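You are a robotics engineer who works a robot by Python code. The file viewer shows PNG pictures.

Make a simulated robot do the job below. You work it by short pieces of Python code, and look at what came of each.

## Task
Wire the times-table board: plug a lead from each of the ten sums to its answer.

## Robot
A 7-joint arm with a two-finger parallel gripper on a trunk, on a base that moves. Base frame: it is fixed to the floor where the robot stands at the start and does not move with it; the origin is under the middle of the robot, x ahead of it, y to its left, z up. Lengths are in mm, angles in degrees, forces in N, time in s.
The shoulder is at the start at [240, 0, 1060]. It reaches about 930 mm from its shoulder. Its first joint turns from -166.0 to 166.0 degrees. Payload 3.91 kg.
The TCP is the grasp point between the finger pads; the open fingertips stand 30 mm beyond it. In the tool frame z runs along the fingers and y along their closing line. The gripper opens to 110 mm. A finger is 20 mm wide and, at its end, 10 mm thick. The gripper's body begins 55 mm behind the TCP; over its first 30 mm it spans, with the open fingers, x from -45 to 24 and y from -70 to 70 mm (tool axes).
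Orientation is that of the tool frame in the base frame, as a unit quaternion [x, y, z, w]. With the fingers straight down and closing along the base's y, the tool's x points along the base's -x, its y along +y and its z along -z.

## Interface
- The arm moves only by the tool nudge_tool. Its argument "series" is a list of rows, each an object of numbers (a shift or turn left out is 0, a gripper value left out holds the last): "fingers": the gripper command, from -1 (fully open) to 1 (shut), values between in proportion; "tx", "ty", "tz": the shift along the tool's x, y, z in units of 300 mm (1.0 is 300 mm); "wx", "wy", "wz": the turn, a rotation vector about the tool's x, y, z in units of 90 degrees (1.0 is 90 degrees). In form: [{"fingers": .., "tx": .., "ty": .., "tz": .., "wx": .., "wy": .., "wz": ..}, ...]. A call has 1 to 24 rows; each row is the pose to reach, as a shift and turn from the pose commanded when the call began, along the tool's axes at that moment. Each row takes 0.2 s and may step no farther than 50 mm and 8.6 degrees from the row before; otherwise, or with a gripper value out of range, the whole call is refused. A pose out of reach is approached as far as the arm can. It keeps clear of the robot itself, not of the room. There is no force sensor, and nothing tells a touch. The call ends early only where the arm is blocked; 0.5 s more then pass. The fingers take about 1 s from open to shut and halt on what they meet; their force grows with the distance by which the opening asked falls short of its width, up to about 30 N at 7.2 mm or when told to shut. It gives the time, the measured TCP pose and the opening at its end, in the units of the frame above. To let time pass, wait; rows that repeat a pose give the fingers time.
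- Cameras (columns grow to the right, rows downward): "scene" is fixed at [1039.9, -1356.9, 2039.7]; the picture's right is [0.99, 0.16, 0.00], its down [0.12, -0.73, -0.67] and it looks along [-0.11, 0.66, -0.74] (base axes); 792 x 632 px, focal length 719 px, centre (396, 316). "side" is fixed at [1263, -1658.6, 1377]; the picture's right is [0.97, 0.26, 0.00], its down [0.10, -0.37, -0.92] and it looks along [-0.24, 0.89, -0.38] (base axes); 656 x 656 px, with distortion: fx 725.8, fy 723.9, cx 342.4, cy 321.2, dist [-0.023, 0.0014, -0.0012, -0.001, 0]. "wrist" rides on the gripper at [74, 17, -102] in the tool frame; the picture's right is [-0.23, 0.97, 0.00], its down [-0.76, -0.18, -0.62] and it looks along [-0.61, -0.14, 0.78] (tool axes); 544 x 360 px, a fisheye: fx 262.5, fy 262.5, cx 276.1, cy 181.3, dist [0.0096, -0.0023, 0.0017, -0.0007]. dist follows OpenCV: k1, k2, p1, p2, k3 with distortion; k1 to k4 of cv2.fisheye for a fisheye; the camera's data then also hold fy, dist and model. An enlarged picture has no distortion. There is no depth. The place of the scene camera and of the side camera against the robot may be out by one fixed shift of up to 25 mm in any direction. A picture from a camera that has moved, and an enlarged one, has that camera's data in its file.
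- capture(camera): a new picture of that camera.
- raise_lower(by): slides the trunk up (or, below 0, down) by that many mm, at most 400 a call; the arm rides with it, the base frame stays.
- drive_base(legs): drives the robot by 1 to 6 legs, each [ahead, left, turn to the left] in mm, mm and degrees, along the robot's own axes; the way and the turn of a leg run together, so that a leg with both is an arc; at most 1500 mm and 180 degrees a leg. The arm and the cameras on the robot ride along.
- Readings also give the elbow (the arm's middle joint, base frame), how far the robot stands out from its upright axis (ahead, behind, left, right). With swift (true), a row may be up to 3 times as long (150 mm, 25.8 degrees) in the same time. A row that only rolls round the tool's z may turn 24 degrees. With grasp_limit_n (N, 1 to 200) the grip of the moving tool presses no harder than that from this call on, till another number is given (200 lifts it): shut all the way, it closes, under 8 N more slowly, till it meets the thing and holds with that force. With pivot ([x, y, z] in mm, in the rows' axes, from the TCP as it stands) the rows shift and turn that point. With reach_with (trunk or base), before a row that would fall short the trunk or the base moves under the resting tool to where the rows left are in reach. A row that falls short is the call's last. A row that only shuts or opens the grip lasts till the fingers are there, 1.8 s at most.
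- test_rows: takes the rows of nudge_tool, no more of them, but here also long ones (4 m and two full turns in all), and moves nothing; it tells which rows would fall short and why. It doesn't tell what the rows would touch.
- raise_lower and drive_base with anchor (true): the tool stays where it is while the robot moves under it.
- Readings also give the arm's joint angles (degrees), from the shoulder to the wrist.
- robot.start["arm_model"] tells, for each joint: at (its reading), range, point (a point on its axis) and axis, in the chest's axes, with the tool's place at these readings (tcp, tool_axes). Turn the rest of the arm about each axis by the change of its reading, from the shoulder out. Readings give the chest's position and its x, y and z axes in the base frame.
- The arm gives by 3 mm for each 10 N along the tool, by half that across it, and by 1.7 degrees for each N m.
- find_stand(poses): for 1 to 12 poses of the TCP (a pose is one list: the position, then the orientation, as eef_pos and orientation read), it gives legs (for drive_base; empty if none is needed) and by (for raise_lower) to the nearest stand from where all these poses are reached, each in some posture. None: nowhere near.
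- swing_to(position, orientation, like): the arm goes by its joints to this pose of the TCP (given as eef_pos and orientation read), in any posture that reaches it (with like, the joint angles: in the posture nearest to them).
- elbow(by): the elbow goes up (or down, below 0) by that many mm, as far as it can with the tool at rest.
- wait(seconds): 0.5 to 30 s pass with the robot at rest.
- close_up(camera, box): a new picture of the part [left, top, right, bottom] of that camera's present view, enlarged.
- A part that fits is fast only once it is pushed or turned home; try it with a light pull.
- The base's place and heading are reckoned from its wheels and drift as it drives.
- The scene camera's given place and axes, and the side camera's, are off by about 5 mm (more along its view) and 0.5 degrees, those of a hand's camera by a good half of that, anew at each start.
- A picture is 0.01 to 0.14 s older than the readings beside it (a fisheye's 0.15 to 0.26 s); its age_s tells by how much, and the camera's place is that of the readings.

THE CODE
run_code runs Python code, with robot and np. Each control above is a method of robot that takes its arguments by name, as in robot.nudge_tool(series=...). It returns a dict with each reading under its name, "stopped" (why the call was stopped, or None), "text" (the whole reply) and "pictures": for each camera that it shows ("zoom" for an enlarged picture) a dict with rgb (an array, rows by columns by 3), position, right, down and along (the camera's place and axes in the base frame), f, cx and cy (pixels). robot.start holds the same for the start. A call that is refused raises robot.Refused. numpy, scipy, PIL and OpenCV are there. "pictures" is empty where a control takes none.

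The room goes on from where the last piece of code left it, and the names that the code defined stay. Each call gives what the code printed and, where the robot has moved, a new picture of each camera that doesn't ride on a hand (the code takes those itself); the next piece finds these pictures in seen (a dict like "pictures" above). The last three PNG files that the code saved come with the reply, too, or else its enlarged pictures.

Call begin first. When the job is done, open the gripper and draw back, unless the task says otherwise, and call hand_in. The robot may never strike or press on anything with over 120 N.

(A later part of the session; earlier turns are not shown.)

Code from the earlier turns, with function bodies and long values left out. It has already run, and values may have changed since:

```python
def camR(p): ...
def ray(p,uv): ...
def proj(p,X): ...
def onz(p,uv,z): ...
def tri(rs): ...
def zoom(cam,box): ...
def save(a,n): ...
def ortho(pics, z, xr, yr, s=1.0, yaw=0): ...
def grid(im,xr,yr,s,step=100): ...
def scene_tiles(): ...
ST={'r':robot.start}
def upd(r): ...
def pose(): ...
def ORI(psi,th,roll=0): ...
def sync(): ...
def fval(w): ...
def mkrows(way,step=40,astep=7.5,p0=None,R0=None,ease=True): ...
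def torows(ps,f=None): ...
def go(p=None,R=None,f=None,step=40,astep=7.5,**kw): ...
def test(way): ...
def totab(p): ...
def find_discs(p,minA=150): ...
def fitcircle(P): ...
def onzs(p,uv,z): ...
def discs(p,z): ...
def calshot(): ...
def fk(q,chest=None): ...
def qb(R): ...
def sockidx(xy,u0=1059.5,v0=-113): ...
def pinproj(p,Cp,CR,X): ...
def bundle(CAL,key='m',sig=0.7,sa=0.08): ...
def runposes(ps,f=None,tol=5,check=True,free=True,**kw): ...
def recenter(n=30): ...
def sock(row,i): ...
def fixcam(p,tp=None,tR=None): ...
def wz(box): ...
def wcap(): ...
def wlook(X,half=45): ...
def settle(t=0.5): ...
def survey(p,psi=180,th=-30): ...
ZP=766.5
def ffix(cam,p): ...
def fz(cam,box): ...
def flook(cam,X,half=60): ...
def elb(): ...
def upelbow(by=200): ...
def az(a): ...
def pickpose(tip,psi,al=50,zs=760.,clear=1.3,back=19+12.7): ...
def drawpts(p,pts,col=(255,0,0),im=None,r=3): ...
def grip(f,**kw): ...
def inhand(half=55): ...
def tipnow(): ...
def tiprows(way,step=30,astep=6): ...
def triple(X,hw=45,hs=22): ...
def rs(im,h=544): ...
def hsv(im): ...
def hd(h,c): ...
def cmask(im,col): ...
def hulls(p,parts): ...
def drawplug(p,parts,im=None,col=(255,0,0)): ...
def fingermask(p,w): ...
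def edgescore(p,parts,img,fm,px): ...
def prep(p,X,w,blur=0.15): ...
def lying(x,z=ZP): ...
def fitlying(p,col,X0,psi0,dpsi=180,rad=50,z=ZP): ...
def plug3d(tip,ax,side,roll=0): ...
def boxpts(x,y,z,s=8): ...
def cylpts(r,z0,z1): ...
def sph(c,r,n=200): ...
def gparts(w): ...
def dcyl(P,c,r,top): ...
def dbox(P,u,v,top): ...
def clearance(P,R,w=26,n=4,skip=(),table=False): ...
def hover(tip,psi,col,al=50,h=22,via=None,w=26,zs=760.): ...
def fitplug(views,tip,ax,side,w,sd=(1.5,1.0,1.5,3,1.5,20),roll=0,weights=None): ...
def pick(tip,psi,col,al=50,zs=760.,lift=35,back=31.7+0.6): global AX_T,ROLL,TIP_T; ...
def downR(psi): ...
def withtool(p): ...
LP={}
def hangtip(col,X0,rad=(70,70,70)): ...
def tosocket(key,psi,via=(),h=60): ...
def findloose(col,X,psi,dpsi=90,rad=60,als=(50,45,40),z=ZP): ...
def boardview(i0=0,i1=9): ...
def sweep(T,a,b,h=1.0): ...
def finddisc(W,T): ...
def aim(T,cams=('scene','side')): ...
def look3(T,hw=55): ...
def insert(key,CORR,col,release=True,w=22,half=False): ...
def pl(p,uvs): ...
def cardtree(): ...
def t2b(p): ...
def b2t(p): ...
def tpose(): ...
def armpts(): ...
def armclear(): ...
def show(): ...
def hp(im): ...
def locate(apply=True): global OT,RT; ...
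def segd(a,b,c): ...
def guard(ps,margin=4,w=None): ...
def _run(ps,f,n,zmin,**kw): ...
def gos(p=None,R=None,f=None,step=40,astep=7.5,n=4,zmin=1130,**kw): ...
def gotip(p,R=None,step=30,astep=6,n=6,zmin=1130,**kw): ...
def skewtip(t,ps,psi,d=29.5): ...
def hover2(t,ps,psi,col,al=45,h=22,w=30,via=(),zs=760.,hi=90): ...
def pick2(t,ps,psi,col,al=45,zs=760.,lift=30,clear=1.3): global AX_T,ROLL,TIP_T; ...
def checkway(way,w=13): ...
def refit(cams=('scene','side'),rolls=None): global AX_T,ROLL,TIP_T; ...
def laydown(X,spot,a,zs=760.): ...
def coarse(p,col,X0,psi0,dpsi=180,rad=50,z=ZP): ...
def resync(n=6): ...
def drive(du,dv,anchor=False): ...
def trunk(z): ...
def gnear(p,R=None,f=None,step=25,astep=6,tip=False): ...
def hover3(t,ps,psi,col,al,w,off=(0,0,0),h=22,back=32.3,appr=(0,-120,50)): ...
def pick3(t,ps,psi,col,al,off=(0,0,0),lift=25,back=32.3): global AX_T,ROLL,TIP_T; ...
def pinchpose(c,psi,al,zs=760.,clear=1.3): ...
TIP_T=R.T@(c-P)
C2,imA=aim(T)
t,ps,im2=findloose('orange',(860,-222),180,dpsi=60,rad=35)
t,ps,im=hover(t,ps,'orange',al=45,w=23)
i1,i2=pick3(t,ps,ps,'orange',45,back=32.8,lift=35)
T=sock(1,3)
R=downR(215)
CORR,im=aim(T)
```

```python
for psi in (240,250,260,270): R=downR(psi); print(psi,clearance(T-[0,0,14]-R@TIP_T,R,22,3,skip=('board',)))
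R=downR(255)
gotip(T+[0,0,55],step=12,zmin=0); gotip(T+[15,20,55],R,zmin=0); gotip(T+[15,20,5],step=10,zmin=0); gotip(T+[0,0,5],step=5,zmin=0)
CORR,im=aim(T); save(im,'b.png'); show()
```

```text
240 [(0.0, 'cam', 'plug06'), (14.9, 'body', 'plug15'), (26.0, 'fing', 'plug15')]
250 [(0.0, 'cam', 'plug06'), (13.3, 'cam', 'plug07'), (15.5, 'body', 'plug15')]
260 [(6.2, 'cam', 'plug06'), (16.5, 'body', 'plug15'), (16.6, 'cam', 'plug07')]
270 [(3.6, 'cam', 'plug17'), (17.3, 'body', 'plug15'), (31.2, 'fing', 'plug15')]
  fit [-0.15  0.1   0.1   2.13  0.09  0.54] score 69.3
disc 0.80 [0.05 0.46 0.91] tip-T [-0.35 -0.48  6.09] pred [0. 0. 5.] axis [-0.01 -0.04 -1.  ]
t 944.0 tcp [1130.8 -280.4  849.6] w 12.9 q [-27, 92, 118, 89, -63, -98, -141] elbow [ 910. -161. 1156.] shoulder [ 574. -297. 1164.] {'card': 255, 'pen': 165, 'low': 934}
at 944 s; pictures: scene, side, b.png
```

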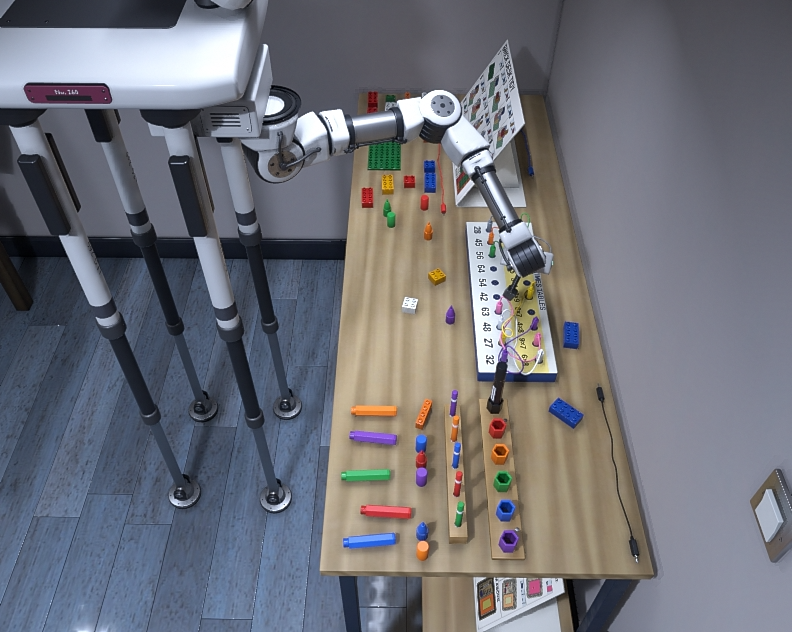

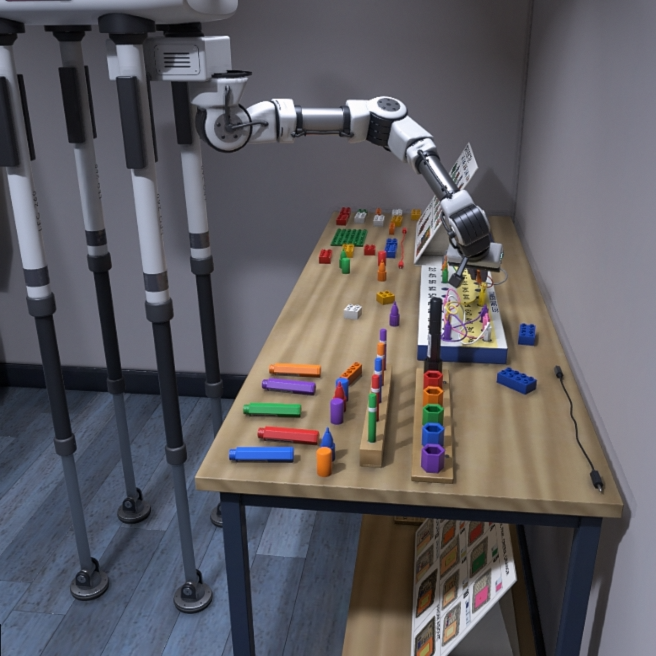

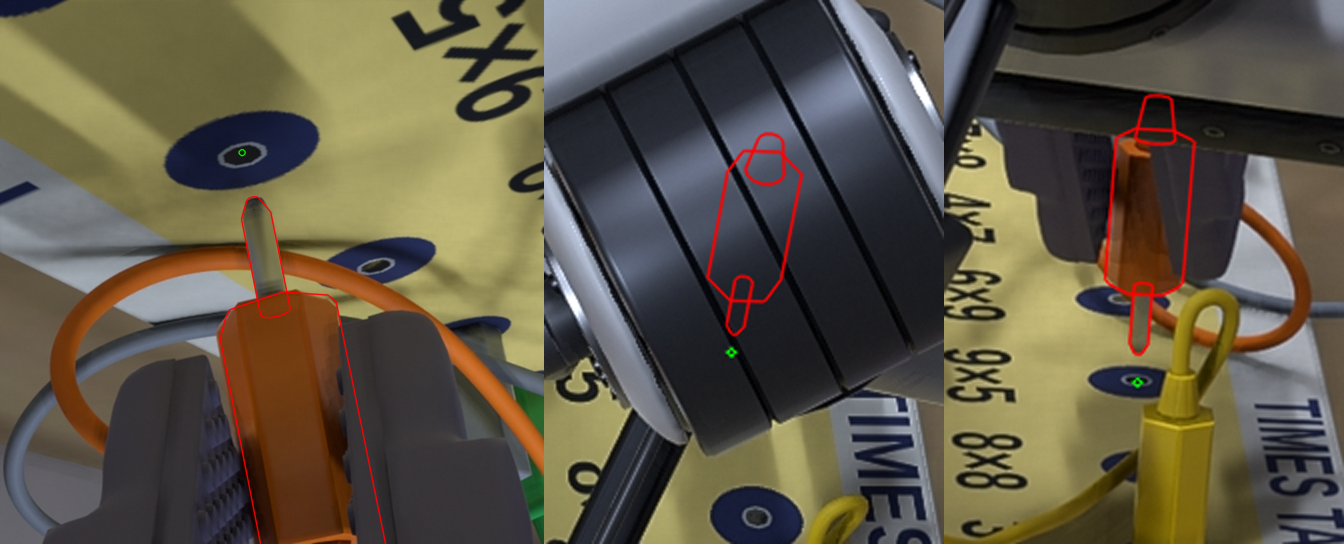

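```python
for psi in (215,222,228,262,265): R=downR(psi); print(psi,clearance(T-[0,0,14]-R@TIP_T,R,22,3,skip=('board',)))
gotip(T+[0,0,7],step=5,zmin=0); gotip(T+[0,0,7],downR(218),zmin=0); gotip(T+[0,0,4.5],step=5,zmin=0)
CORR,im=aim(T); save(im,'b.png'); show()
```

```text
215 [(23.6, 'body', 'plug15'), (40.7, 'body', 'plug02'), (41.8, 'fing', 'plug15')]
222 [(17.1, 'body', 'plug15'), (36.0, 'cam', 'plug06'), (36.2, 'fing', 'plug15')]
228 [(14.9, 'body', 'plug15'), (19.9, 'cam', 'plug06'), (31.9, 'fing', 'plug15')]
262 [(10.3, 'cam', 'plug06'), (16.8, 'body', 'plug15'), (17.7, 'cam', 'plug17')]
265 [(10.7, 'cam', 'plug17'), (17.0, 'body', 'plug15'), (18.0, 'cam', 'plug06')]
  fit [0.06 0.18 0.38 1.22 0.03 2.92] score 91.6
disc 0.81 [ 0.98 -0.93  0.65] tip-T [ 0.66 -0.94  5.1 ] pred [0.  0.  4.5] axis [-0.02 -0.01 -1.  ]
t 947.6 tcp [1120.  -272.2  848.7] w 12.9 q [-37, 99, 124, 110, -43, -79, -127] elbow [ 873.  -98. 1197.] shoulder [ 575. -297. 1164.] {'card': 258, 'pen': 213, 'low': 933}
at 948 s; pictures: scene, side, b.png
```

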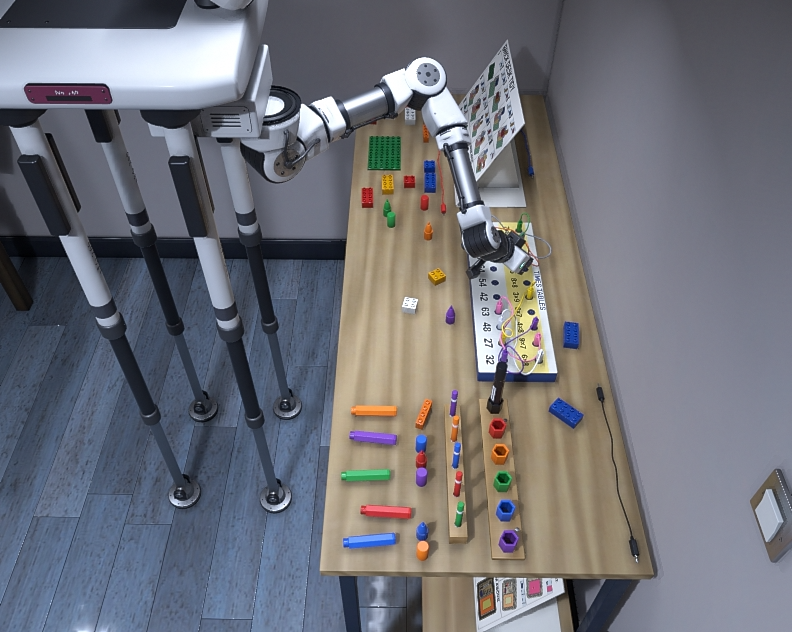

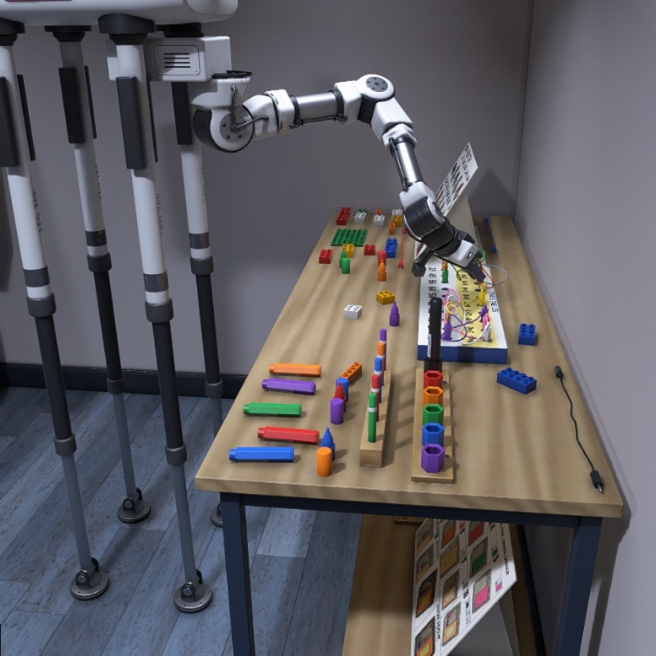

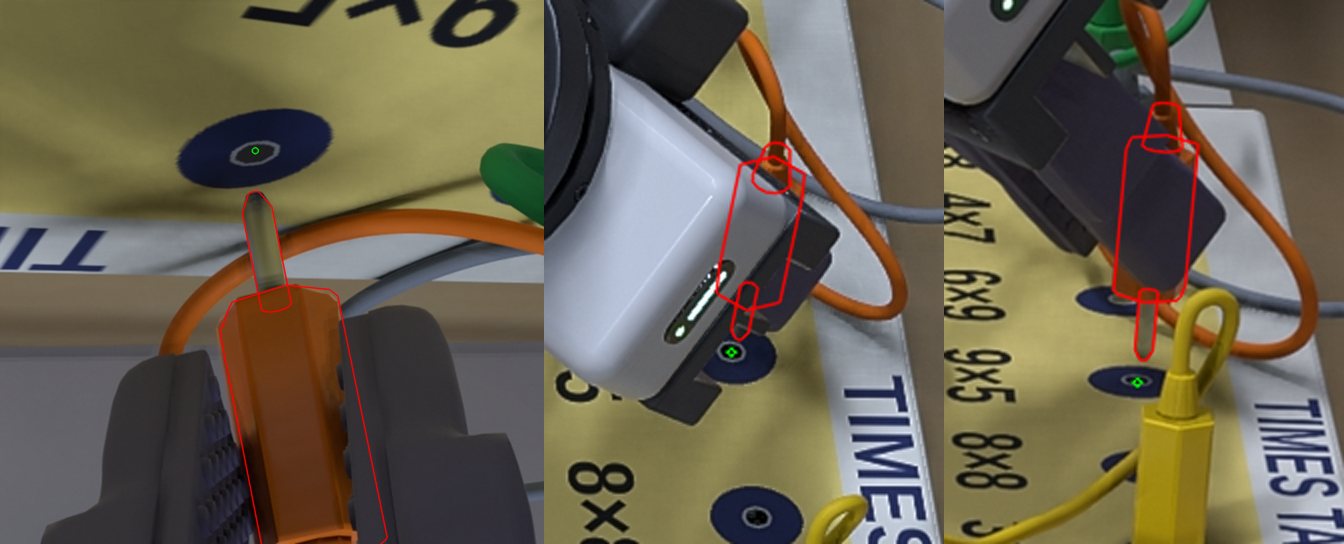

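```python
im=insert((1,3),CORR,'orange')
gos([950,-300,980],ORI(180,0))
save(np.hstack([rs(im,632),boardview(0,5)]),'a.png')
t,ps=LP['blueR']
for du,w,psi,al,d in ((0,23,98,50,20),(0,23,100,55,20),(8,36,95,50,20),(8,36,95,55,20),(12,44,92,52,20),(0,23,100,55,12)):
    c=t-az(ps)*d+[du,0,0]; P,R=pinchpose(c,psi,al); print(du,w,psi,al,d,clearance(P,R,w,3),np.round(P-R[:,2]*205))
```

```text
insert (1, 3) [(-4, 2.1), (-10, 3.9), (-17, 4.8), (-19.5, 6.3), ('pull', 0.0, 'rose', 0.9)] w 12.9
0 23 98 50 20 [(1.2, 'body', 'card'), (9.8, 'fing', 'card'), (10.1, 'wrist', 'wall')] [1231.   -7.  920.]
0 23 100 55 20 [(1.9, 'wrist', 'wall'), (2.8, 'body', 'card'), (8.0, 'body', 'wall')] [1239.  -19.  904.]
8 36 95 50 20 [(2.5, 'body', 'card'), (10.8, 'body', 'wall'), (11.1, 'wrist', 'wall')] [1230.   -8.  920.]
8 36 95 55 20 [(3.3, 'body', 'card'), (9.9, 'wrist', 'wall'), (10.2, 'body', 'wall')] [1231.  -21.  904.]
12 44 92 52 20 [(2.4, 'body', 'card'), (11.1, 'fing', 'card'), (12.7, 'body', 'wall')] [1225.  -14.  914.]
0 23 100 55 12 [(1.9, 'wrist', 'wall'), (6.9, 'body', 'card'), (8.0, 'body', 'wall')] [1239.  -27.  904.]
at 963 s; pictures: scene, side, a.png
```

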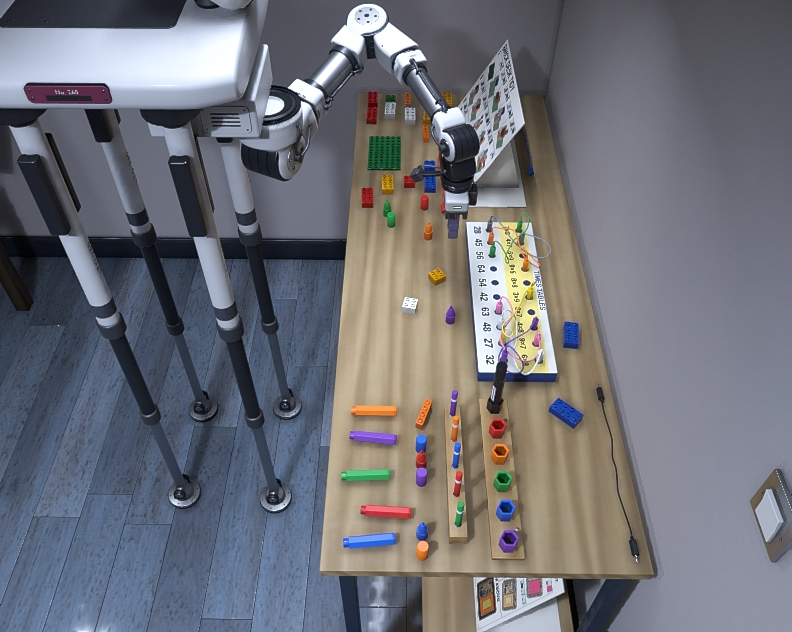

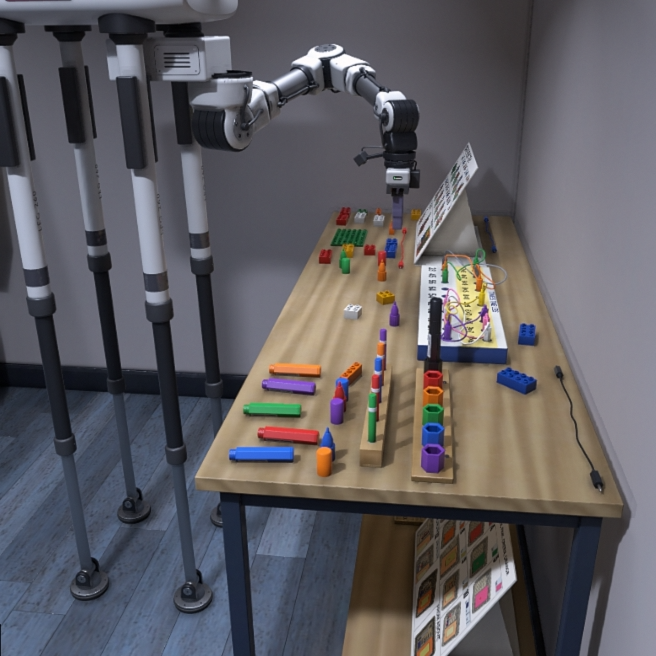

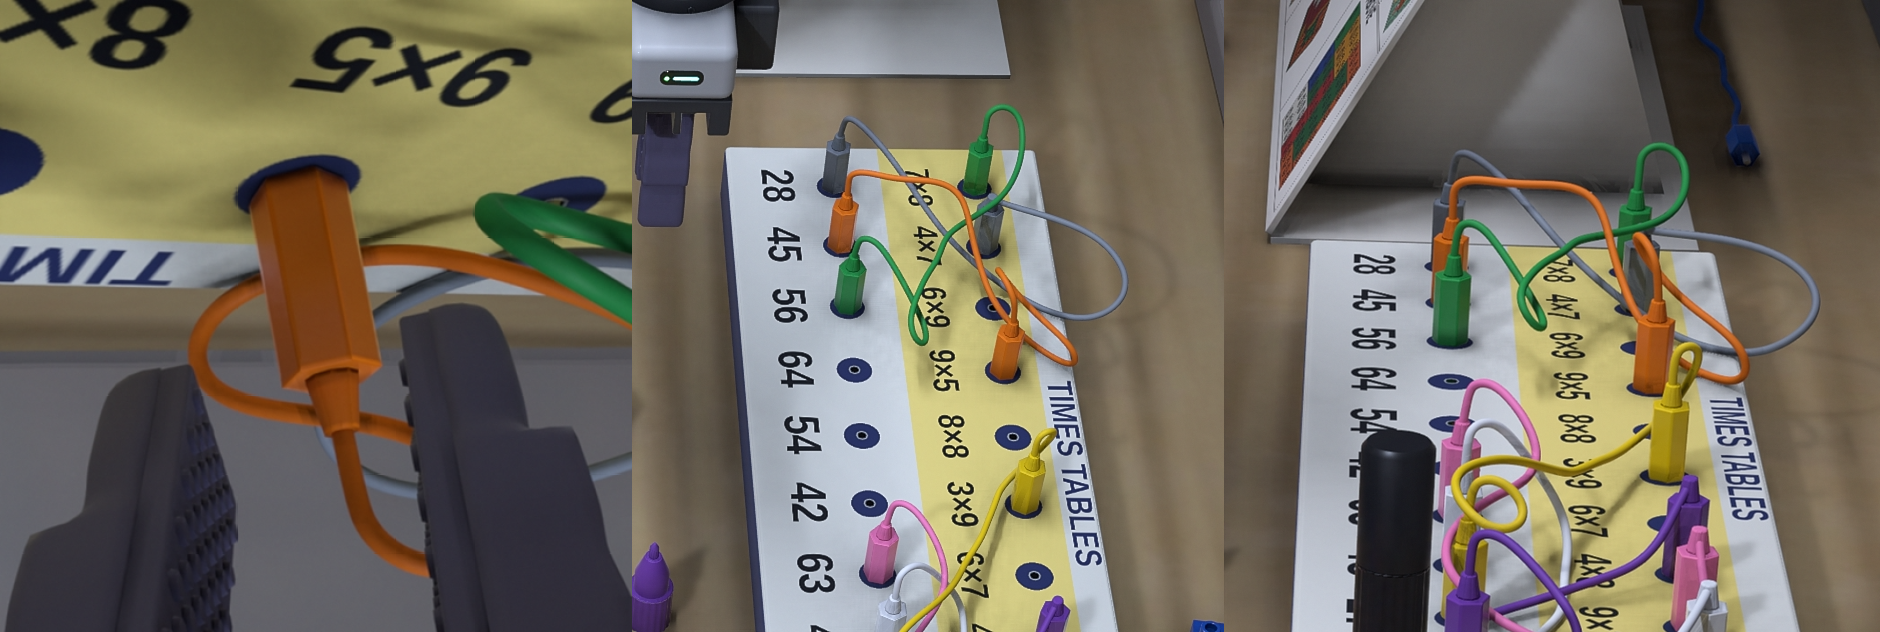

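```python
for du,w,psi,al,d in ((0,16,92,55,4.5),(0,16,95,55,4.5),(3,18,93,55,4.5),(3,18,93,58,4.5),(5,22,92,57,4.5)):
    c=t-az(ps)*d+[du,0,0]; P,R=pinchpose(c,psi,al); print(du,w,psi,al,d,clearance(P,R,w,4),np.round(P-R[:,2]*205))
gos([1050,-280,980],ORI(130,-10),f=fval(18)); trunk(1050); show()
c=t-az(ps)*4.5+[3,0,0]; P,R=pinchpose(c,93,57)
gos([1130,-230,950],ORI(105,-30))
gnear(P+[0,-170,100],R); show(); gnear(P+[0,-70,45],R); show(); print(test([(P+[0,0,20],R),(P,R)]))
```

```text
0 16 92 55 4.5 [(5.2, 'body', 'card'), (13.1, 'fing', 'card'), (21.4, 'box', 'table'), (21.6, 'box', 'card')] [1214.  -37.  904.]
0 16 95 55 4.5 [(8.9, 'body', 'card'), (13.1, 'fing', 'card'), (17.9, 'wrist', 'wall'), (18.2, 'body', 'wall')] [1223.  -36.  904.]
3 18 93 55 4.5 [(6.4, 'body', 'card'), (14.9, 'fing', 'card'), (19.4, 'body', 'wall'), (21.4, 'box', 'table')] [1220.  -37.  904.]
3 18 93 58 4.5 [(10.4, 'body', 'card'), (14.3, 'fing', 'card'), (16.7, 'box', 'table'), (19.2, 'body', 'wall')] [1220.  -44.  894.]
5 22 92 57 4.5 [(7.8, 'body', 'card'), (14.2, 'fing', 'card'), (18.2, 'box', 'table'), (19.5, 'body', 'wall')] [1219.  -42.  898.]
trunk None
recenter 6 [-0.29 -0.78 -0.33] [-0.   -0.04 -0.01] sd [0.28 0.4  0.66] [0.03 0.06 0.1 ]
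t 971.5 tcp [1049.  -279.5  980.9] w 17.8 q [-51, 111, 88, 100, -111, -98, 1] elbow [ 811.  -56. 1182.] shoulder [ 575. -297. 1052.] {'card': 261, 'pen': 356, 'low': 994} 
t 978.0 tcp [1211.2  -42.4  886.9] w 17.8 q [-33, 103, 123, 62, -68, -96, 60] elbow [ 888. -128. 1114.] shoulder [ 575. -298. 1054.] {'card': 145, 'pen': 399, 'low': 942} 
t 981.3 tcp [1211.6   57.3  831.5] w 17.8 q [-30, 102, 145, 51, -81, -77, 63] elbow [ 892. -136. 1098.] shoulder [ 574. -297. 1052.] {'card': 80, 'pen': 454, 'low': 885} 
every row is in reach
at 981 s; pictures: scene, side
```

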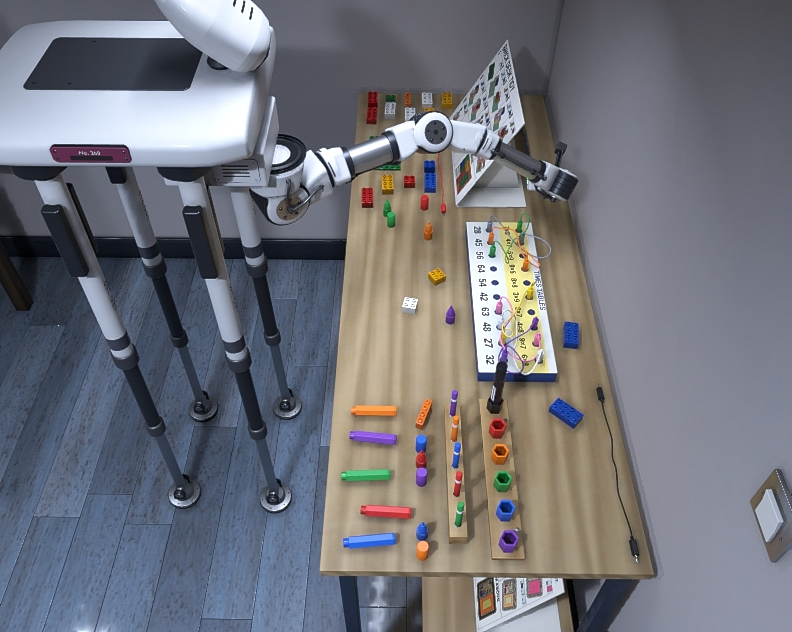

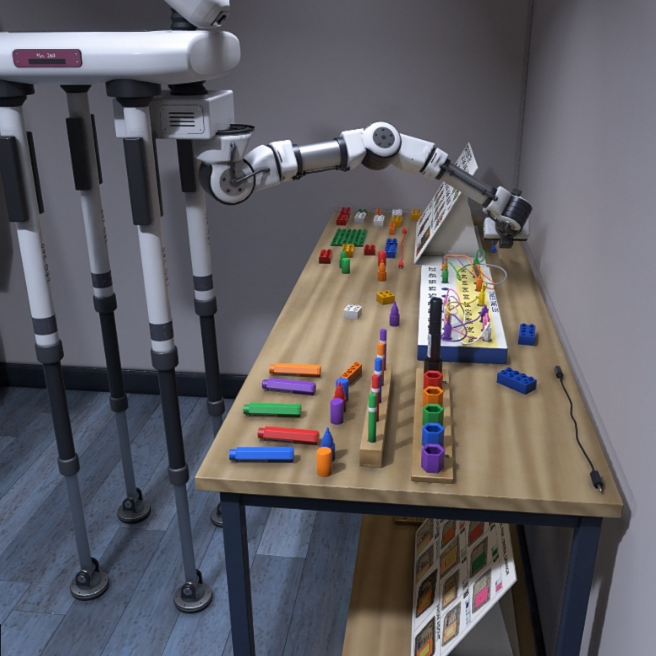

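```python
t,ps=LP['blueR']; c=t-az(ps)*4.5+[1,0,0]; P,R=pinchpose(c,95,57); print(clearance(P,R,18,4))
gnear(P+[0,-25,22],R,step=15); gnear(P+[0,0,14],R,step=12); settle(); show()
A=wlook(t-az(ps)*20,58); t,ps,im=fitlying(A,'blue',t-az(ps)*28,ps,12,10)
save(np.hstack([im,rs(flook('side',[1170,50,850],60)['rgb'])]),'a.png')
```

```text
[(11.3, 'body', 'card'), (13.2, 'fing', 'card'), (16.4, 'wrist', 'wall'), (17.0, 'body', 'wall')]
t 987.5 tcp [1210.1  128.   799.1] w 17.8 q [-32, 95, 144, 36, -80, -73, 72] elbow [ 891. -124. 1031.] shoulder [ 573. -296. 1027.] {'card': 29, 'pen': 463, 'low': 853} 
blue coarse 0.79 [1206.54  148.27  766.5 ] 270.03771598385174 fine 71.6 [1206.96  148.    766.5 ] 270.6
at 988 s; pictures: scene, side, a.png
```

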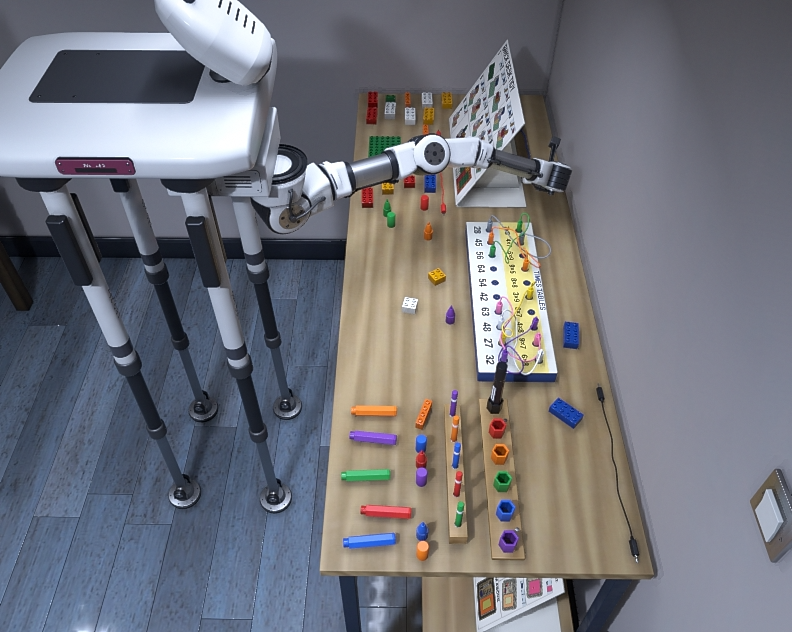

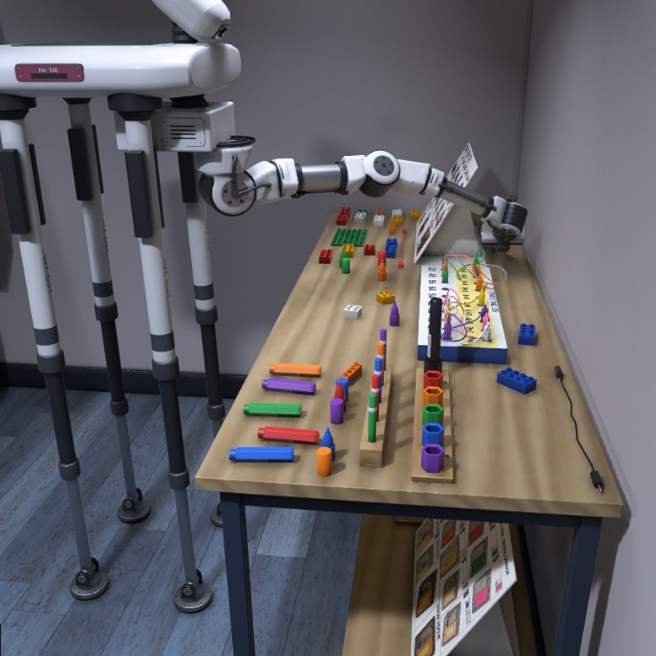

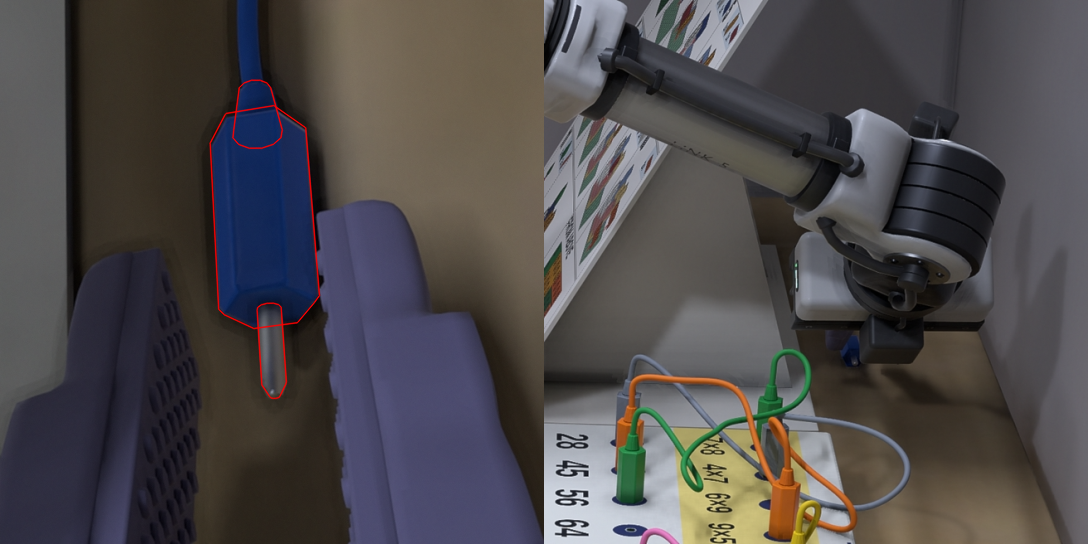

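```python
c=t-az(ps)*4.5; P,R=pinchpose(c,95,57); print(clearance(P,R,18,3))
go(P+[0,0,5],R,step=6); go(P,R,step=5,free=False); settle(); print(tpose()[0]-ST['cp'],armclear())
print('w',grip(1.0)); settle(); TIP_T=R.T@(c-P); AX_T=R.T@az(275)
go(P+[2,-25,8],R,step=8); settle(); i1=wlook(tipnow()+[0,20,0],58)['rgb']; print(ST['r']['width'])
if ST['r']['width']>1:
    gnear([1214,40,800],ORI(93,-55),tip=True,step=12)
    gnear([1218,-60,850],ORI(90,-48),tip=True,step=14)
    gnear([1218,-200,860],ORI(90,-45),tip=True,step=14); settle(); show()
save(np.hstack([i1,wlook(tipnow()+[0,20,0],70)['rgb'],rs(flook('side',[1200,-50,800],70)['rgb'])]),'a.png')
```

```text
[(8.7, 'body', 'card'), (12.0, 'fing', 'card'), (17.6, 'wrist', 'wall')]
[-1.22 -1.33 -1.73] {'card': 29, 'pen': 461, 'low': 840}
w 2.0
2.0
t 1005.5 tcp [1218.5 -217.7  883. ] w 2.0 q [-23, 100, 113, 64, -74, -102, 54] elbow [ 914. -186. 1112.] shoulder [ 575. -297. 1064.] {'card': 236, 'pen': 278, 'low': 972}
at 1006 s; pictures: scene, side, a.png
```

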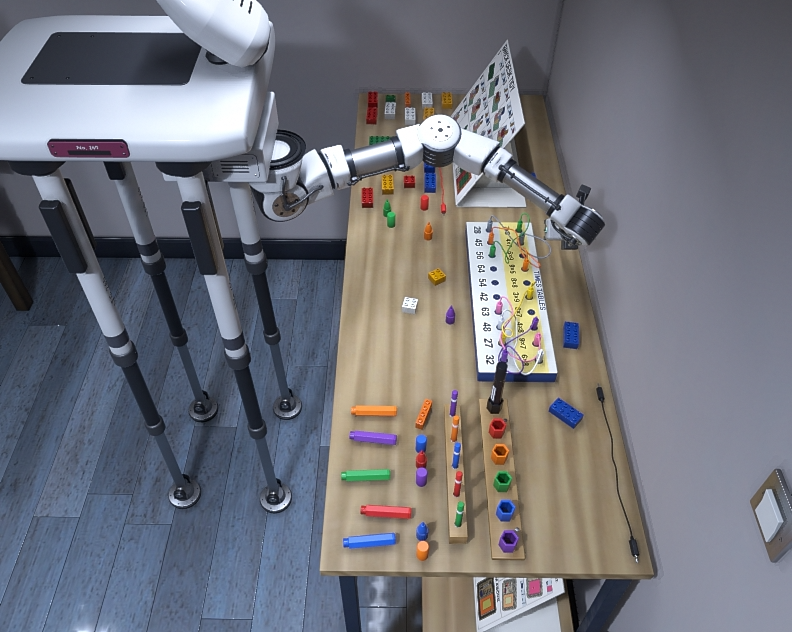

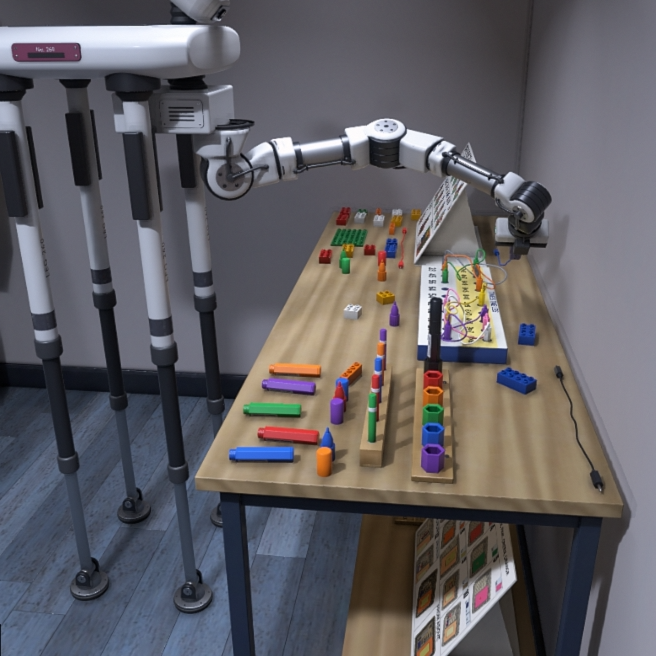

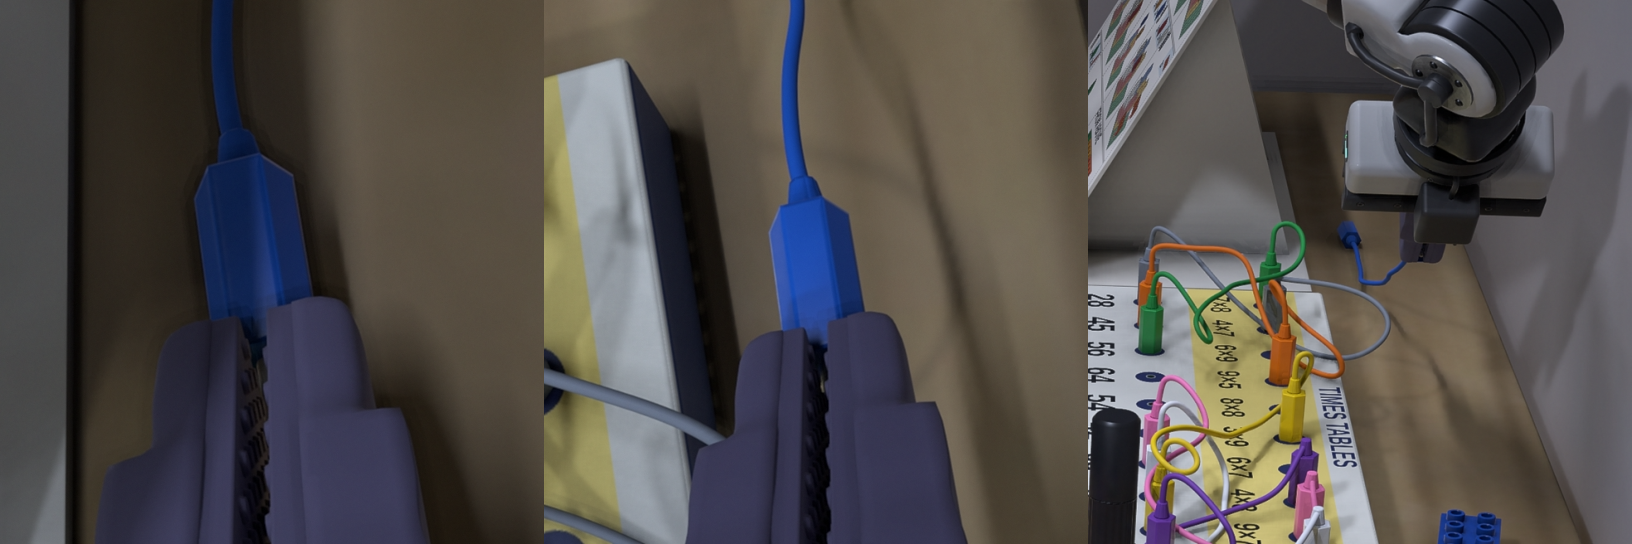

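```python
R=ORI(88,-42); c=np.array([1227,-308,778.]); print(clearance(c-R@TIP_T,R,16))
gnear([1224,-300,845],R,tip=True,step=14); gnear(c+[0,0,6],R,tip=True,step=14); gotip(c,step=4,free=False,zmin=0); settle()
grip(fval(18)); go(ST['cp']+[0,0,30],step=10); gnear(ST['cp']+[-10,0,110]); gos([1000,-300,1000],ORI(120,0))
a=flook('scene',[1215,60,766],66); t,ps,im0=fitlying(a,'blue',np.array([1215,60,ZP]),90,40,50)
opts=[]
for psi in (70,75,80,85,90):
    P,R=pickpose(skewtip(t,ps,psi),psi,48,back=32.3); c=clearance(P,R,25,3); print(psi,c); opts.append((min(c[0][0],10),-abs(psi-ps),psi))
psiO=max(opts)[2]; print(psiO)
save(np.hstack([rs(im0),rs(flook('scene',[1200,-100,766],110)['rgb'])]),'a.png')
```

```text
[(10.2, 'body', 'wall'), (13.4, 'body', 'plug15'), (19.4, 'wrist', 'wall'), (29.3, 'fing', 'board')]
blue coarse 0.80 [1211.03   81.69  766.5 ] 95.0 fine 68.0 [1211.97   80.89  766.5 ] 93.7
70 [(13.8, 'fing', 'card'), (28.0, 'flange', 'plug10'), (28.5, 'wrist', 'plug10')]
75 [(14.2, 'fing', 'card'), (30.5, 'wrist', 'plug10'), (30.9, 'flange', 'plug10')]
80 [(14.6, 'fing', 'card'), (30.7, 'body', 'wall'), (30.8, 'box', 'board')]
85 [(15.0, 'fing', 'card'), (26.1, 'body', 'wall'), (30.0, 'box', 'board')]
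90 [(15.4, 'fing', 'card'), (22.1, 'body', 'wall'), (27.5, 'wrist', 'wall')]
90
at 1019 s; pictures: scene, side, a.png
```

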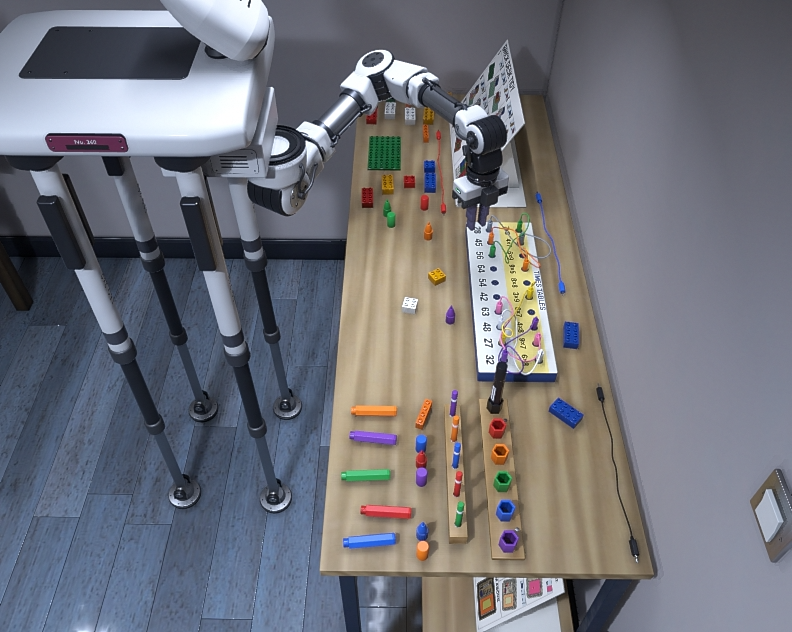

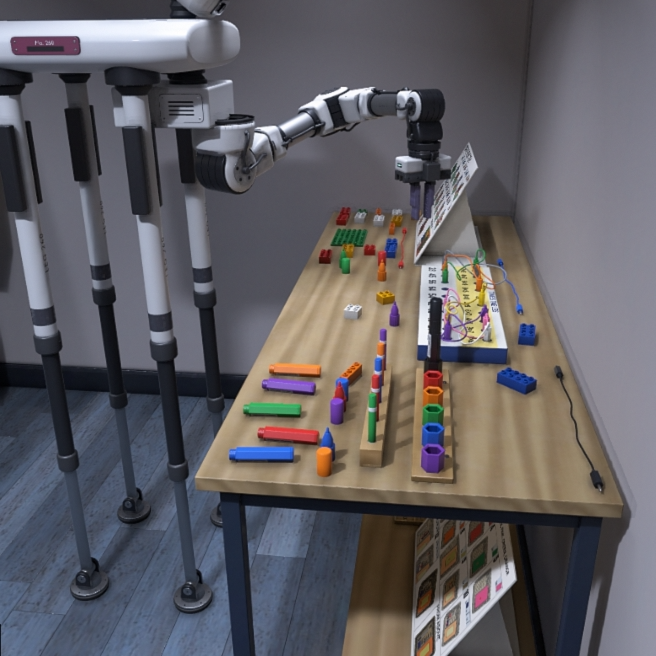

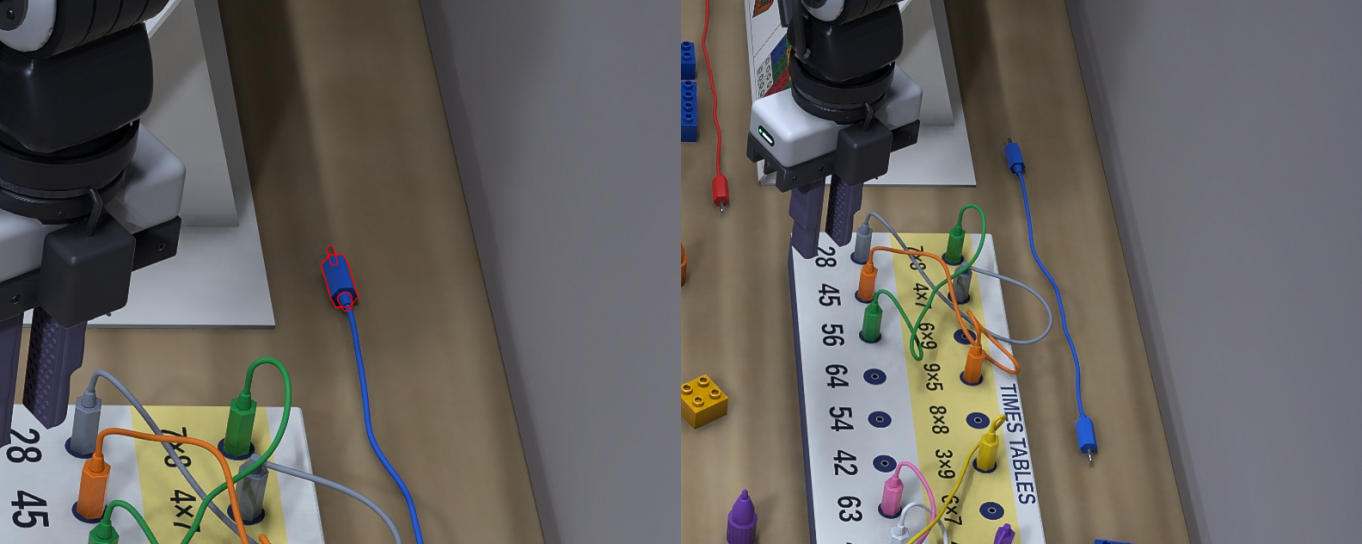

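```python
trunk(1135)
gos([1110,-230,960],ORI(100,-20),f=fval(25))
t,ps,im=hover3(t,ps,91,'blue',49,25,appr=(-5,-120,100))
i1,i2=pick3(t,ps,91,'blue',49,back=32.8)
gnear([1218,-40,850],ORI(90,-42),tip=True)
gnear([1218,-120,950],ORI(90,-20),tip=True,step=18)
gnear([1208,-200,1050],ORI(100,5),tip=True,step=15)
gotip([1190,-215,1120],ORI(105,15),step=12); gotip([1155,-215,1195],ORI(105,18),step=12); settle(1); show()
gotip([860,-215,1190],ORI(110,12),step=18); gotip([830,-220,1135],step=15); settle(2); show()
X,im=hangtip('blue',tipnow()-az(110)*50+[0,0,-290],rad=(35,35,45)); save(np.hstack([rs(i2,500),im]),'a.png')
```

```text
trunk None
recenter 6 [0.06 0.73 0.72] [ 0.01  0.02 -0.07] sd [0.17 0.57 0.87] [0.02 0.04 0.05]
clear [(15.5, 'fing', 'card'), (20.0, 'body', 'wall'), (24.5, 'wrist', 'wall'), (30.7, 'box', 'table')]
t 1029.1 tcp [1206.9  -87.3  888.5] w 25.0 q [-33, 95, 119, 64, -66, -93, 56] elbow [ 893. -125. 1150.] shoulder [ 575. -297. 1138.] {'card': 166, 'pen': 377, 'low': 966} 
blue coarse 0.84 [1211.95   82.69  766.5 ] 93.72578908302884 fine 94.1 [1212.46   81.3   766.5 ] 93.5
t 1033.6 tcp [1212.9   32.8  810.8] w 25.0 q [-30, 89, 138, 44, -76, -72, 63] elbow [ 895. -134. 1115.] shoulder [ 575. -298. 1145.] {'card': 85, 'pen': 453, 'low': 887} 
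blue coarse 0.87 [1212.44   82.6   766.5 ] 93.50201925055002 fine 83.0 [1212.18   81.26  766.5 ] 93.7
down e [-0.89  0.12 -0.13] plug moved [-0.28 -0.04  0.  ] 0.2 {'card': 88, 'pen': 444, 'low': 865}
w 13.1
  fit [-0.04  0.12  0.38 -0.24 -0.66 -8.09] score 38.5
held [15.01 -0.22 51.62] [ 0.65 -0.01  0.76] w 13.1
t 1055.5 tcp [1152.3 -212.  1247.9] w 13.1 q [-48, 108, 69, 66, -113, -104, 48] elbow [ 824.  -62. 1283.] shoulder [ 574. -297. 1162.] {'card': 332, 'pen': 552, 'low': 1104} 
t 1064.8 tcp [ 830.6 -225.1 1187.7] w 13.1 q [-92, 99, 50, 133, -130, -100, 17] elbow [ 590.   55. 1241.] shoulder [ 574. -297. 1160.] {'card': 460, 'pen': 551, 'low': 1102} 
hang [ 862.1  -266.98  851.88] score 1.58 offset [  32.1   -46.98 -283.12]
at 1065 s; pictures: scene, side, a.png
```

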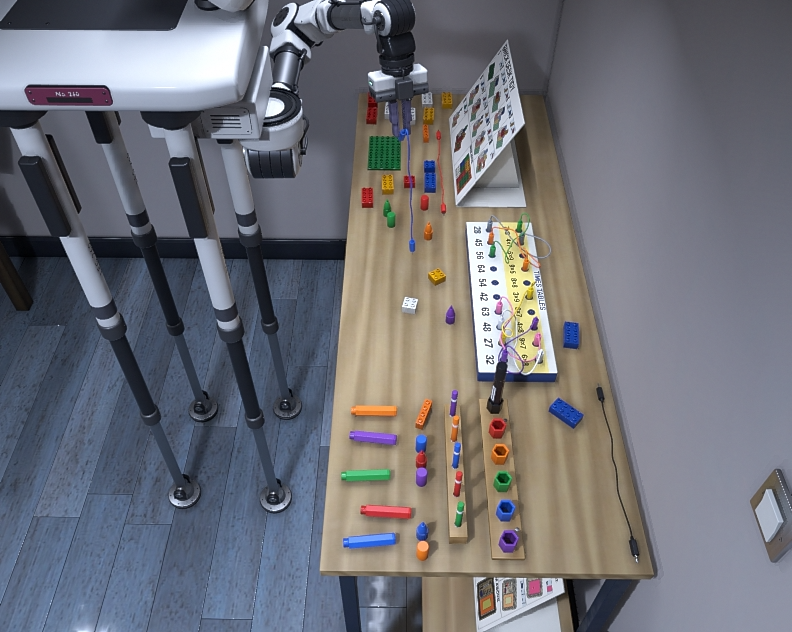

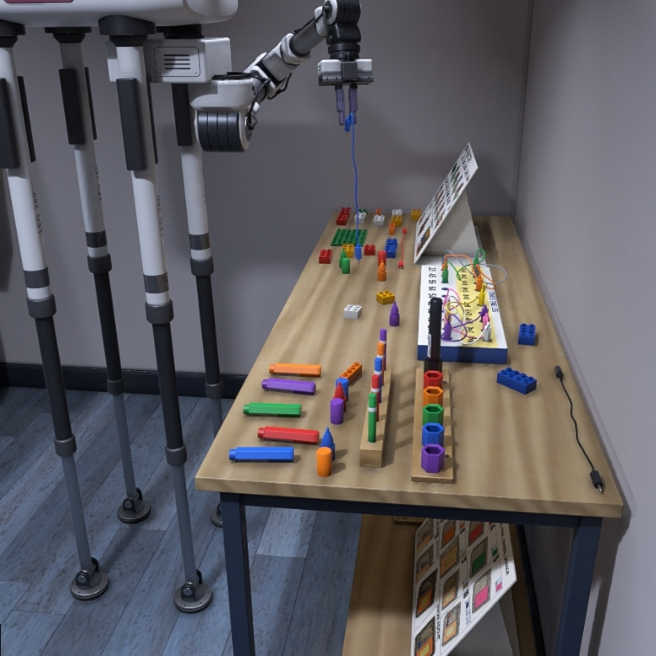

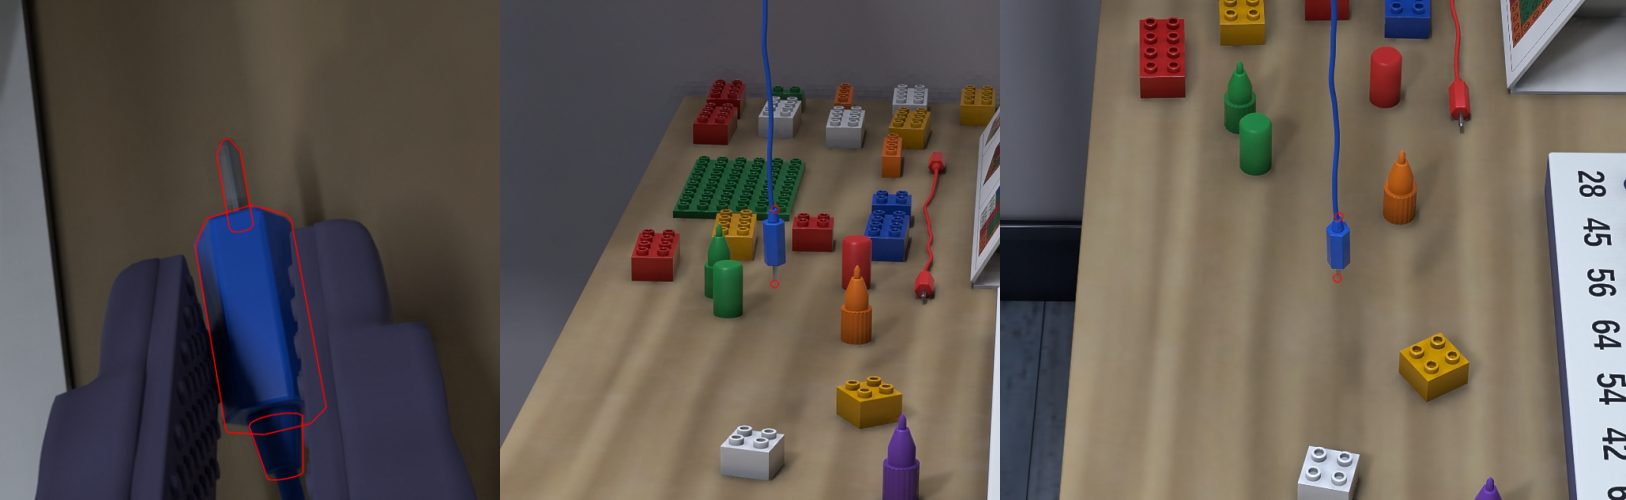

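```python
show()
print(X, TIP_T, AX_T)
p=robot.capture(camera='scene')['pictures']['scene']
from PIL import Image
Image.fromarray(p['rgb']).save('s.png')
p=robot.capture(camera='side')['pictures']['side']
Image.fromarray(p['rgb']).save('d.png')
```

```text
t 1064.8 tcp [ 830.6 -225.1 1187.7] w 13.1 q [-92, 99, 50, 133, -130, -100, 17] elbow [ 590.   55. 1241.] shoulder [ 574. -297. 1160.] {'card': 460, 'pen': 551, 'low': 1102} 
[ 862.1  -266.98  851.88] [15.01 -0.22 51.62] [ 0.65 -0.01  0.76]
at 1066 s; pictures: s.png, d.png
```

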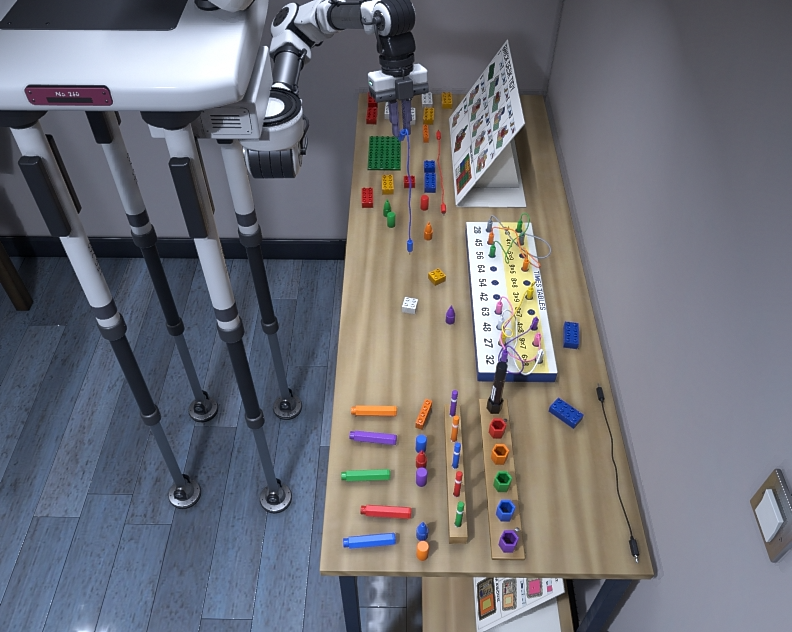

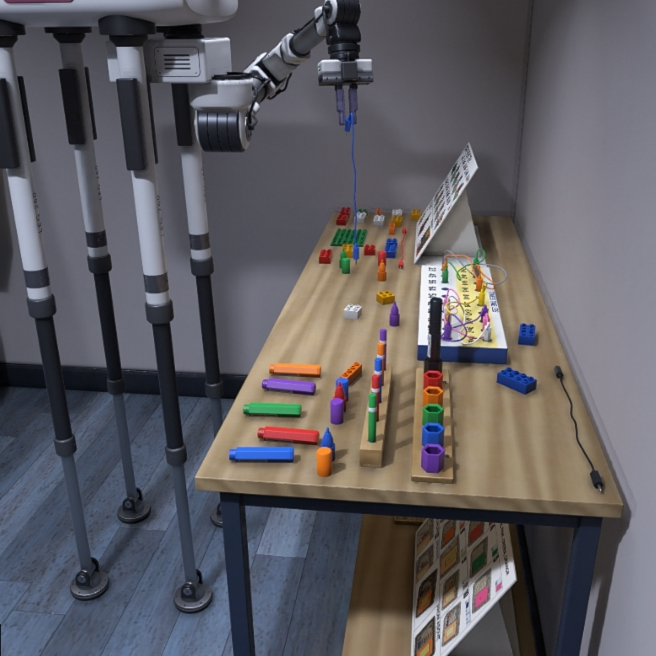

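```python
save(boardview(0,5),'a.png')
```

```text
at 1066 s; pictures: a.png
```

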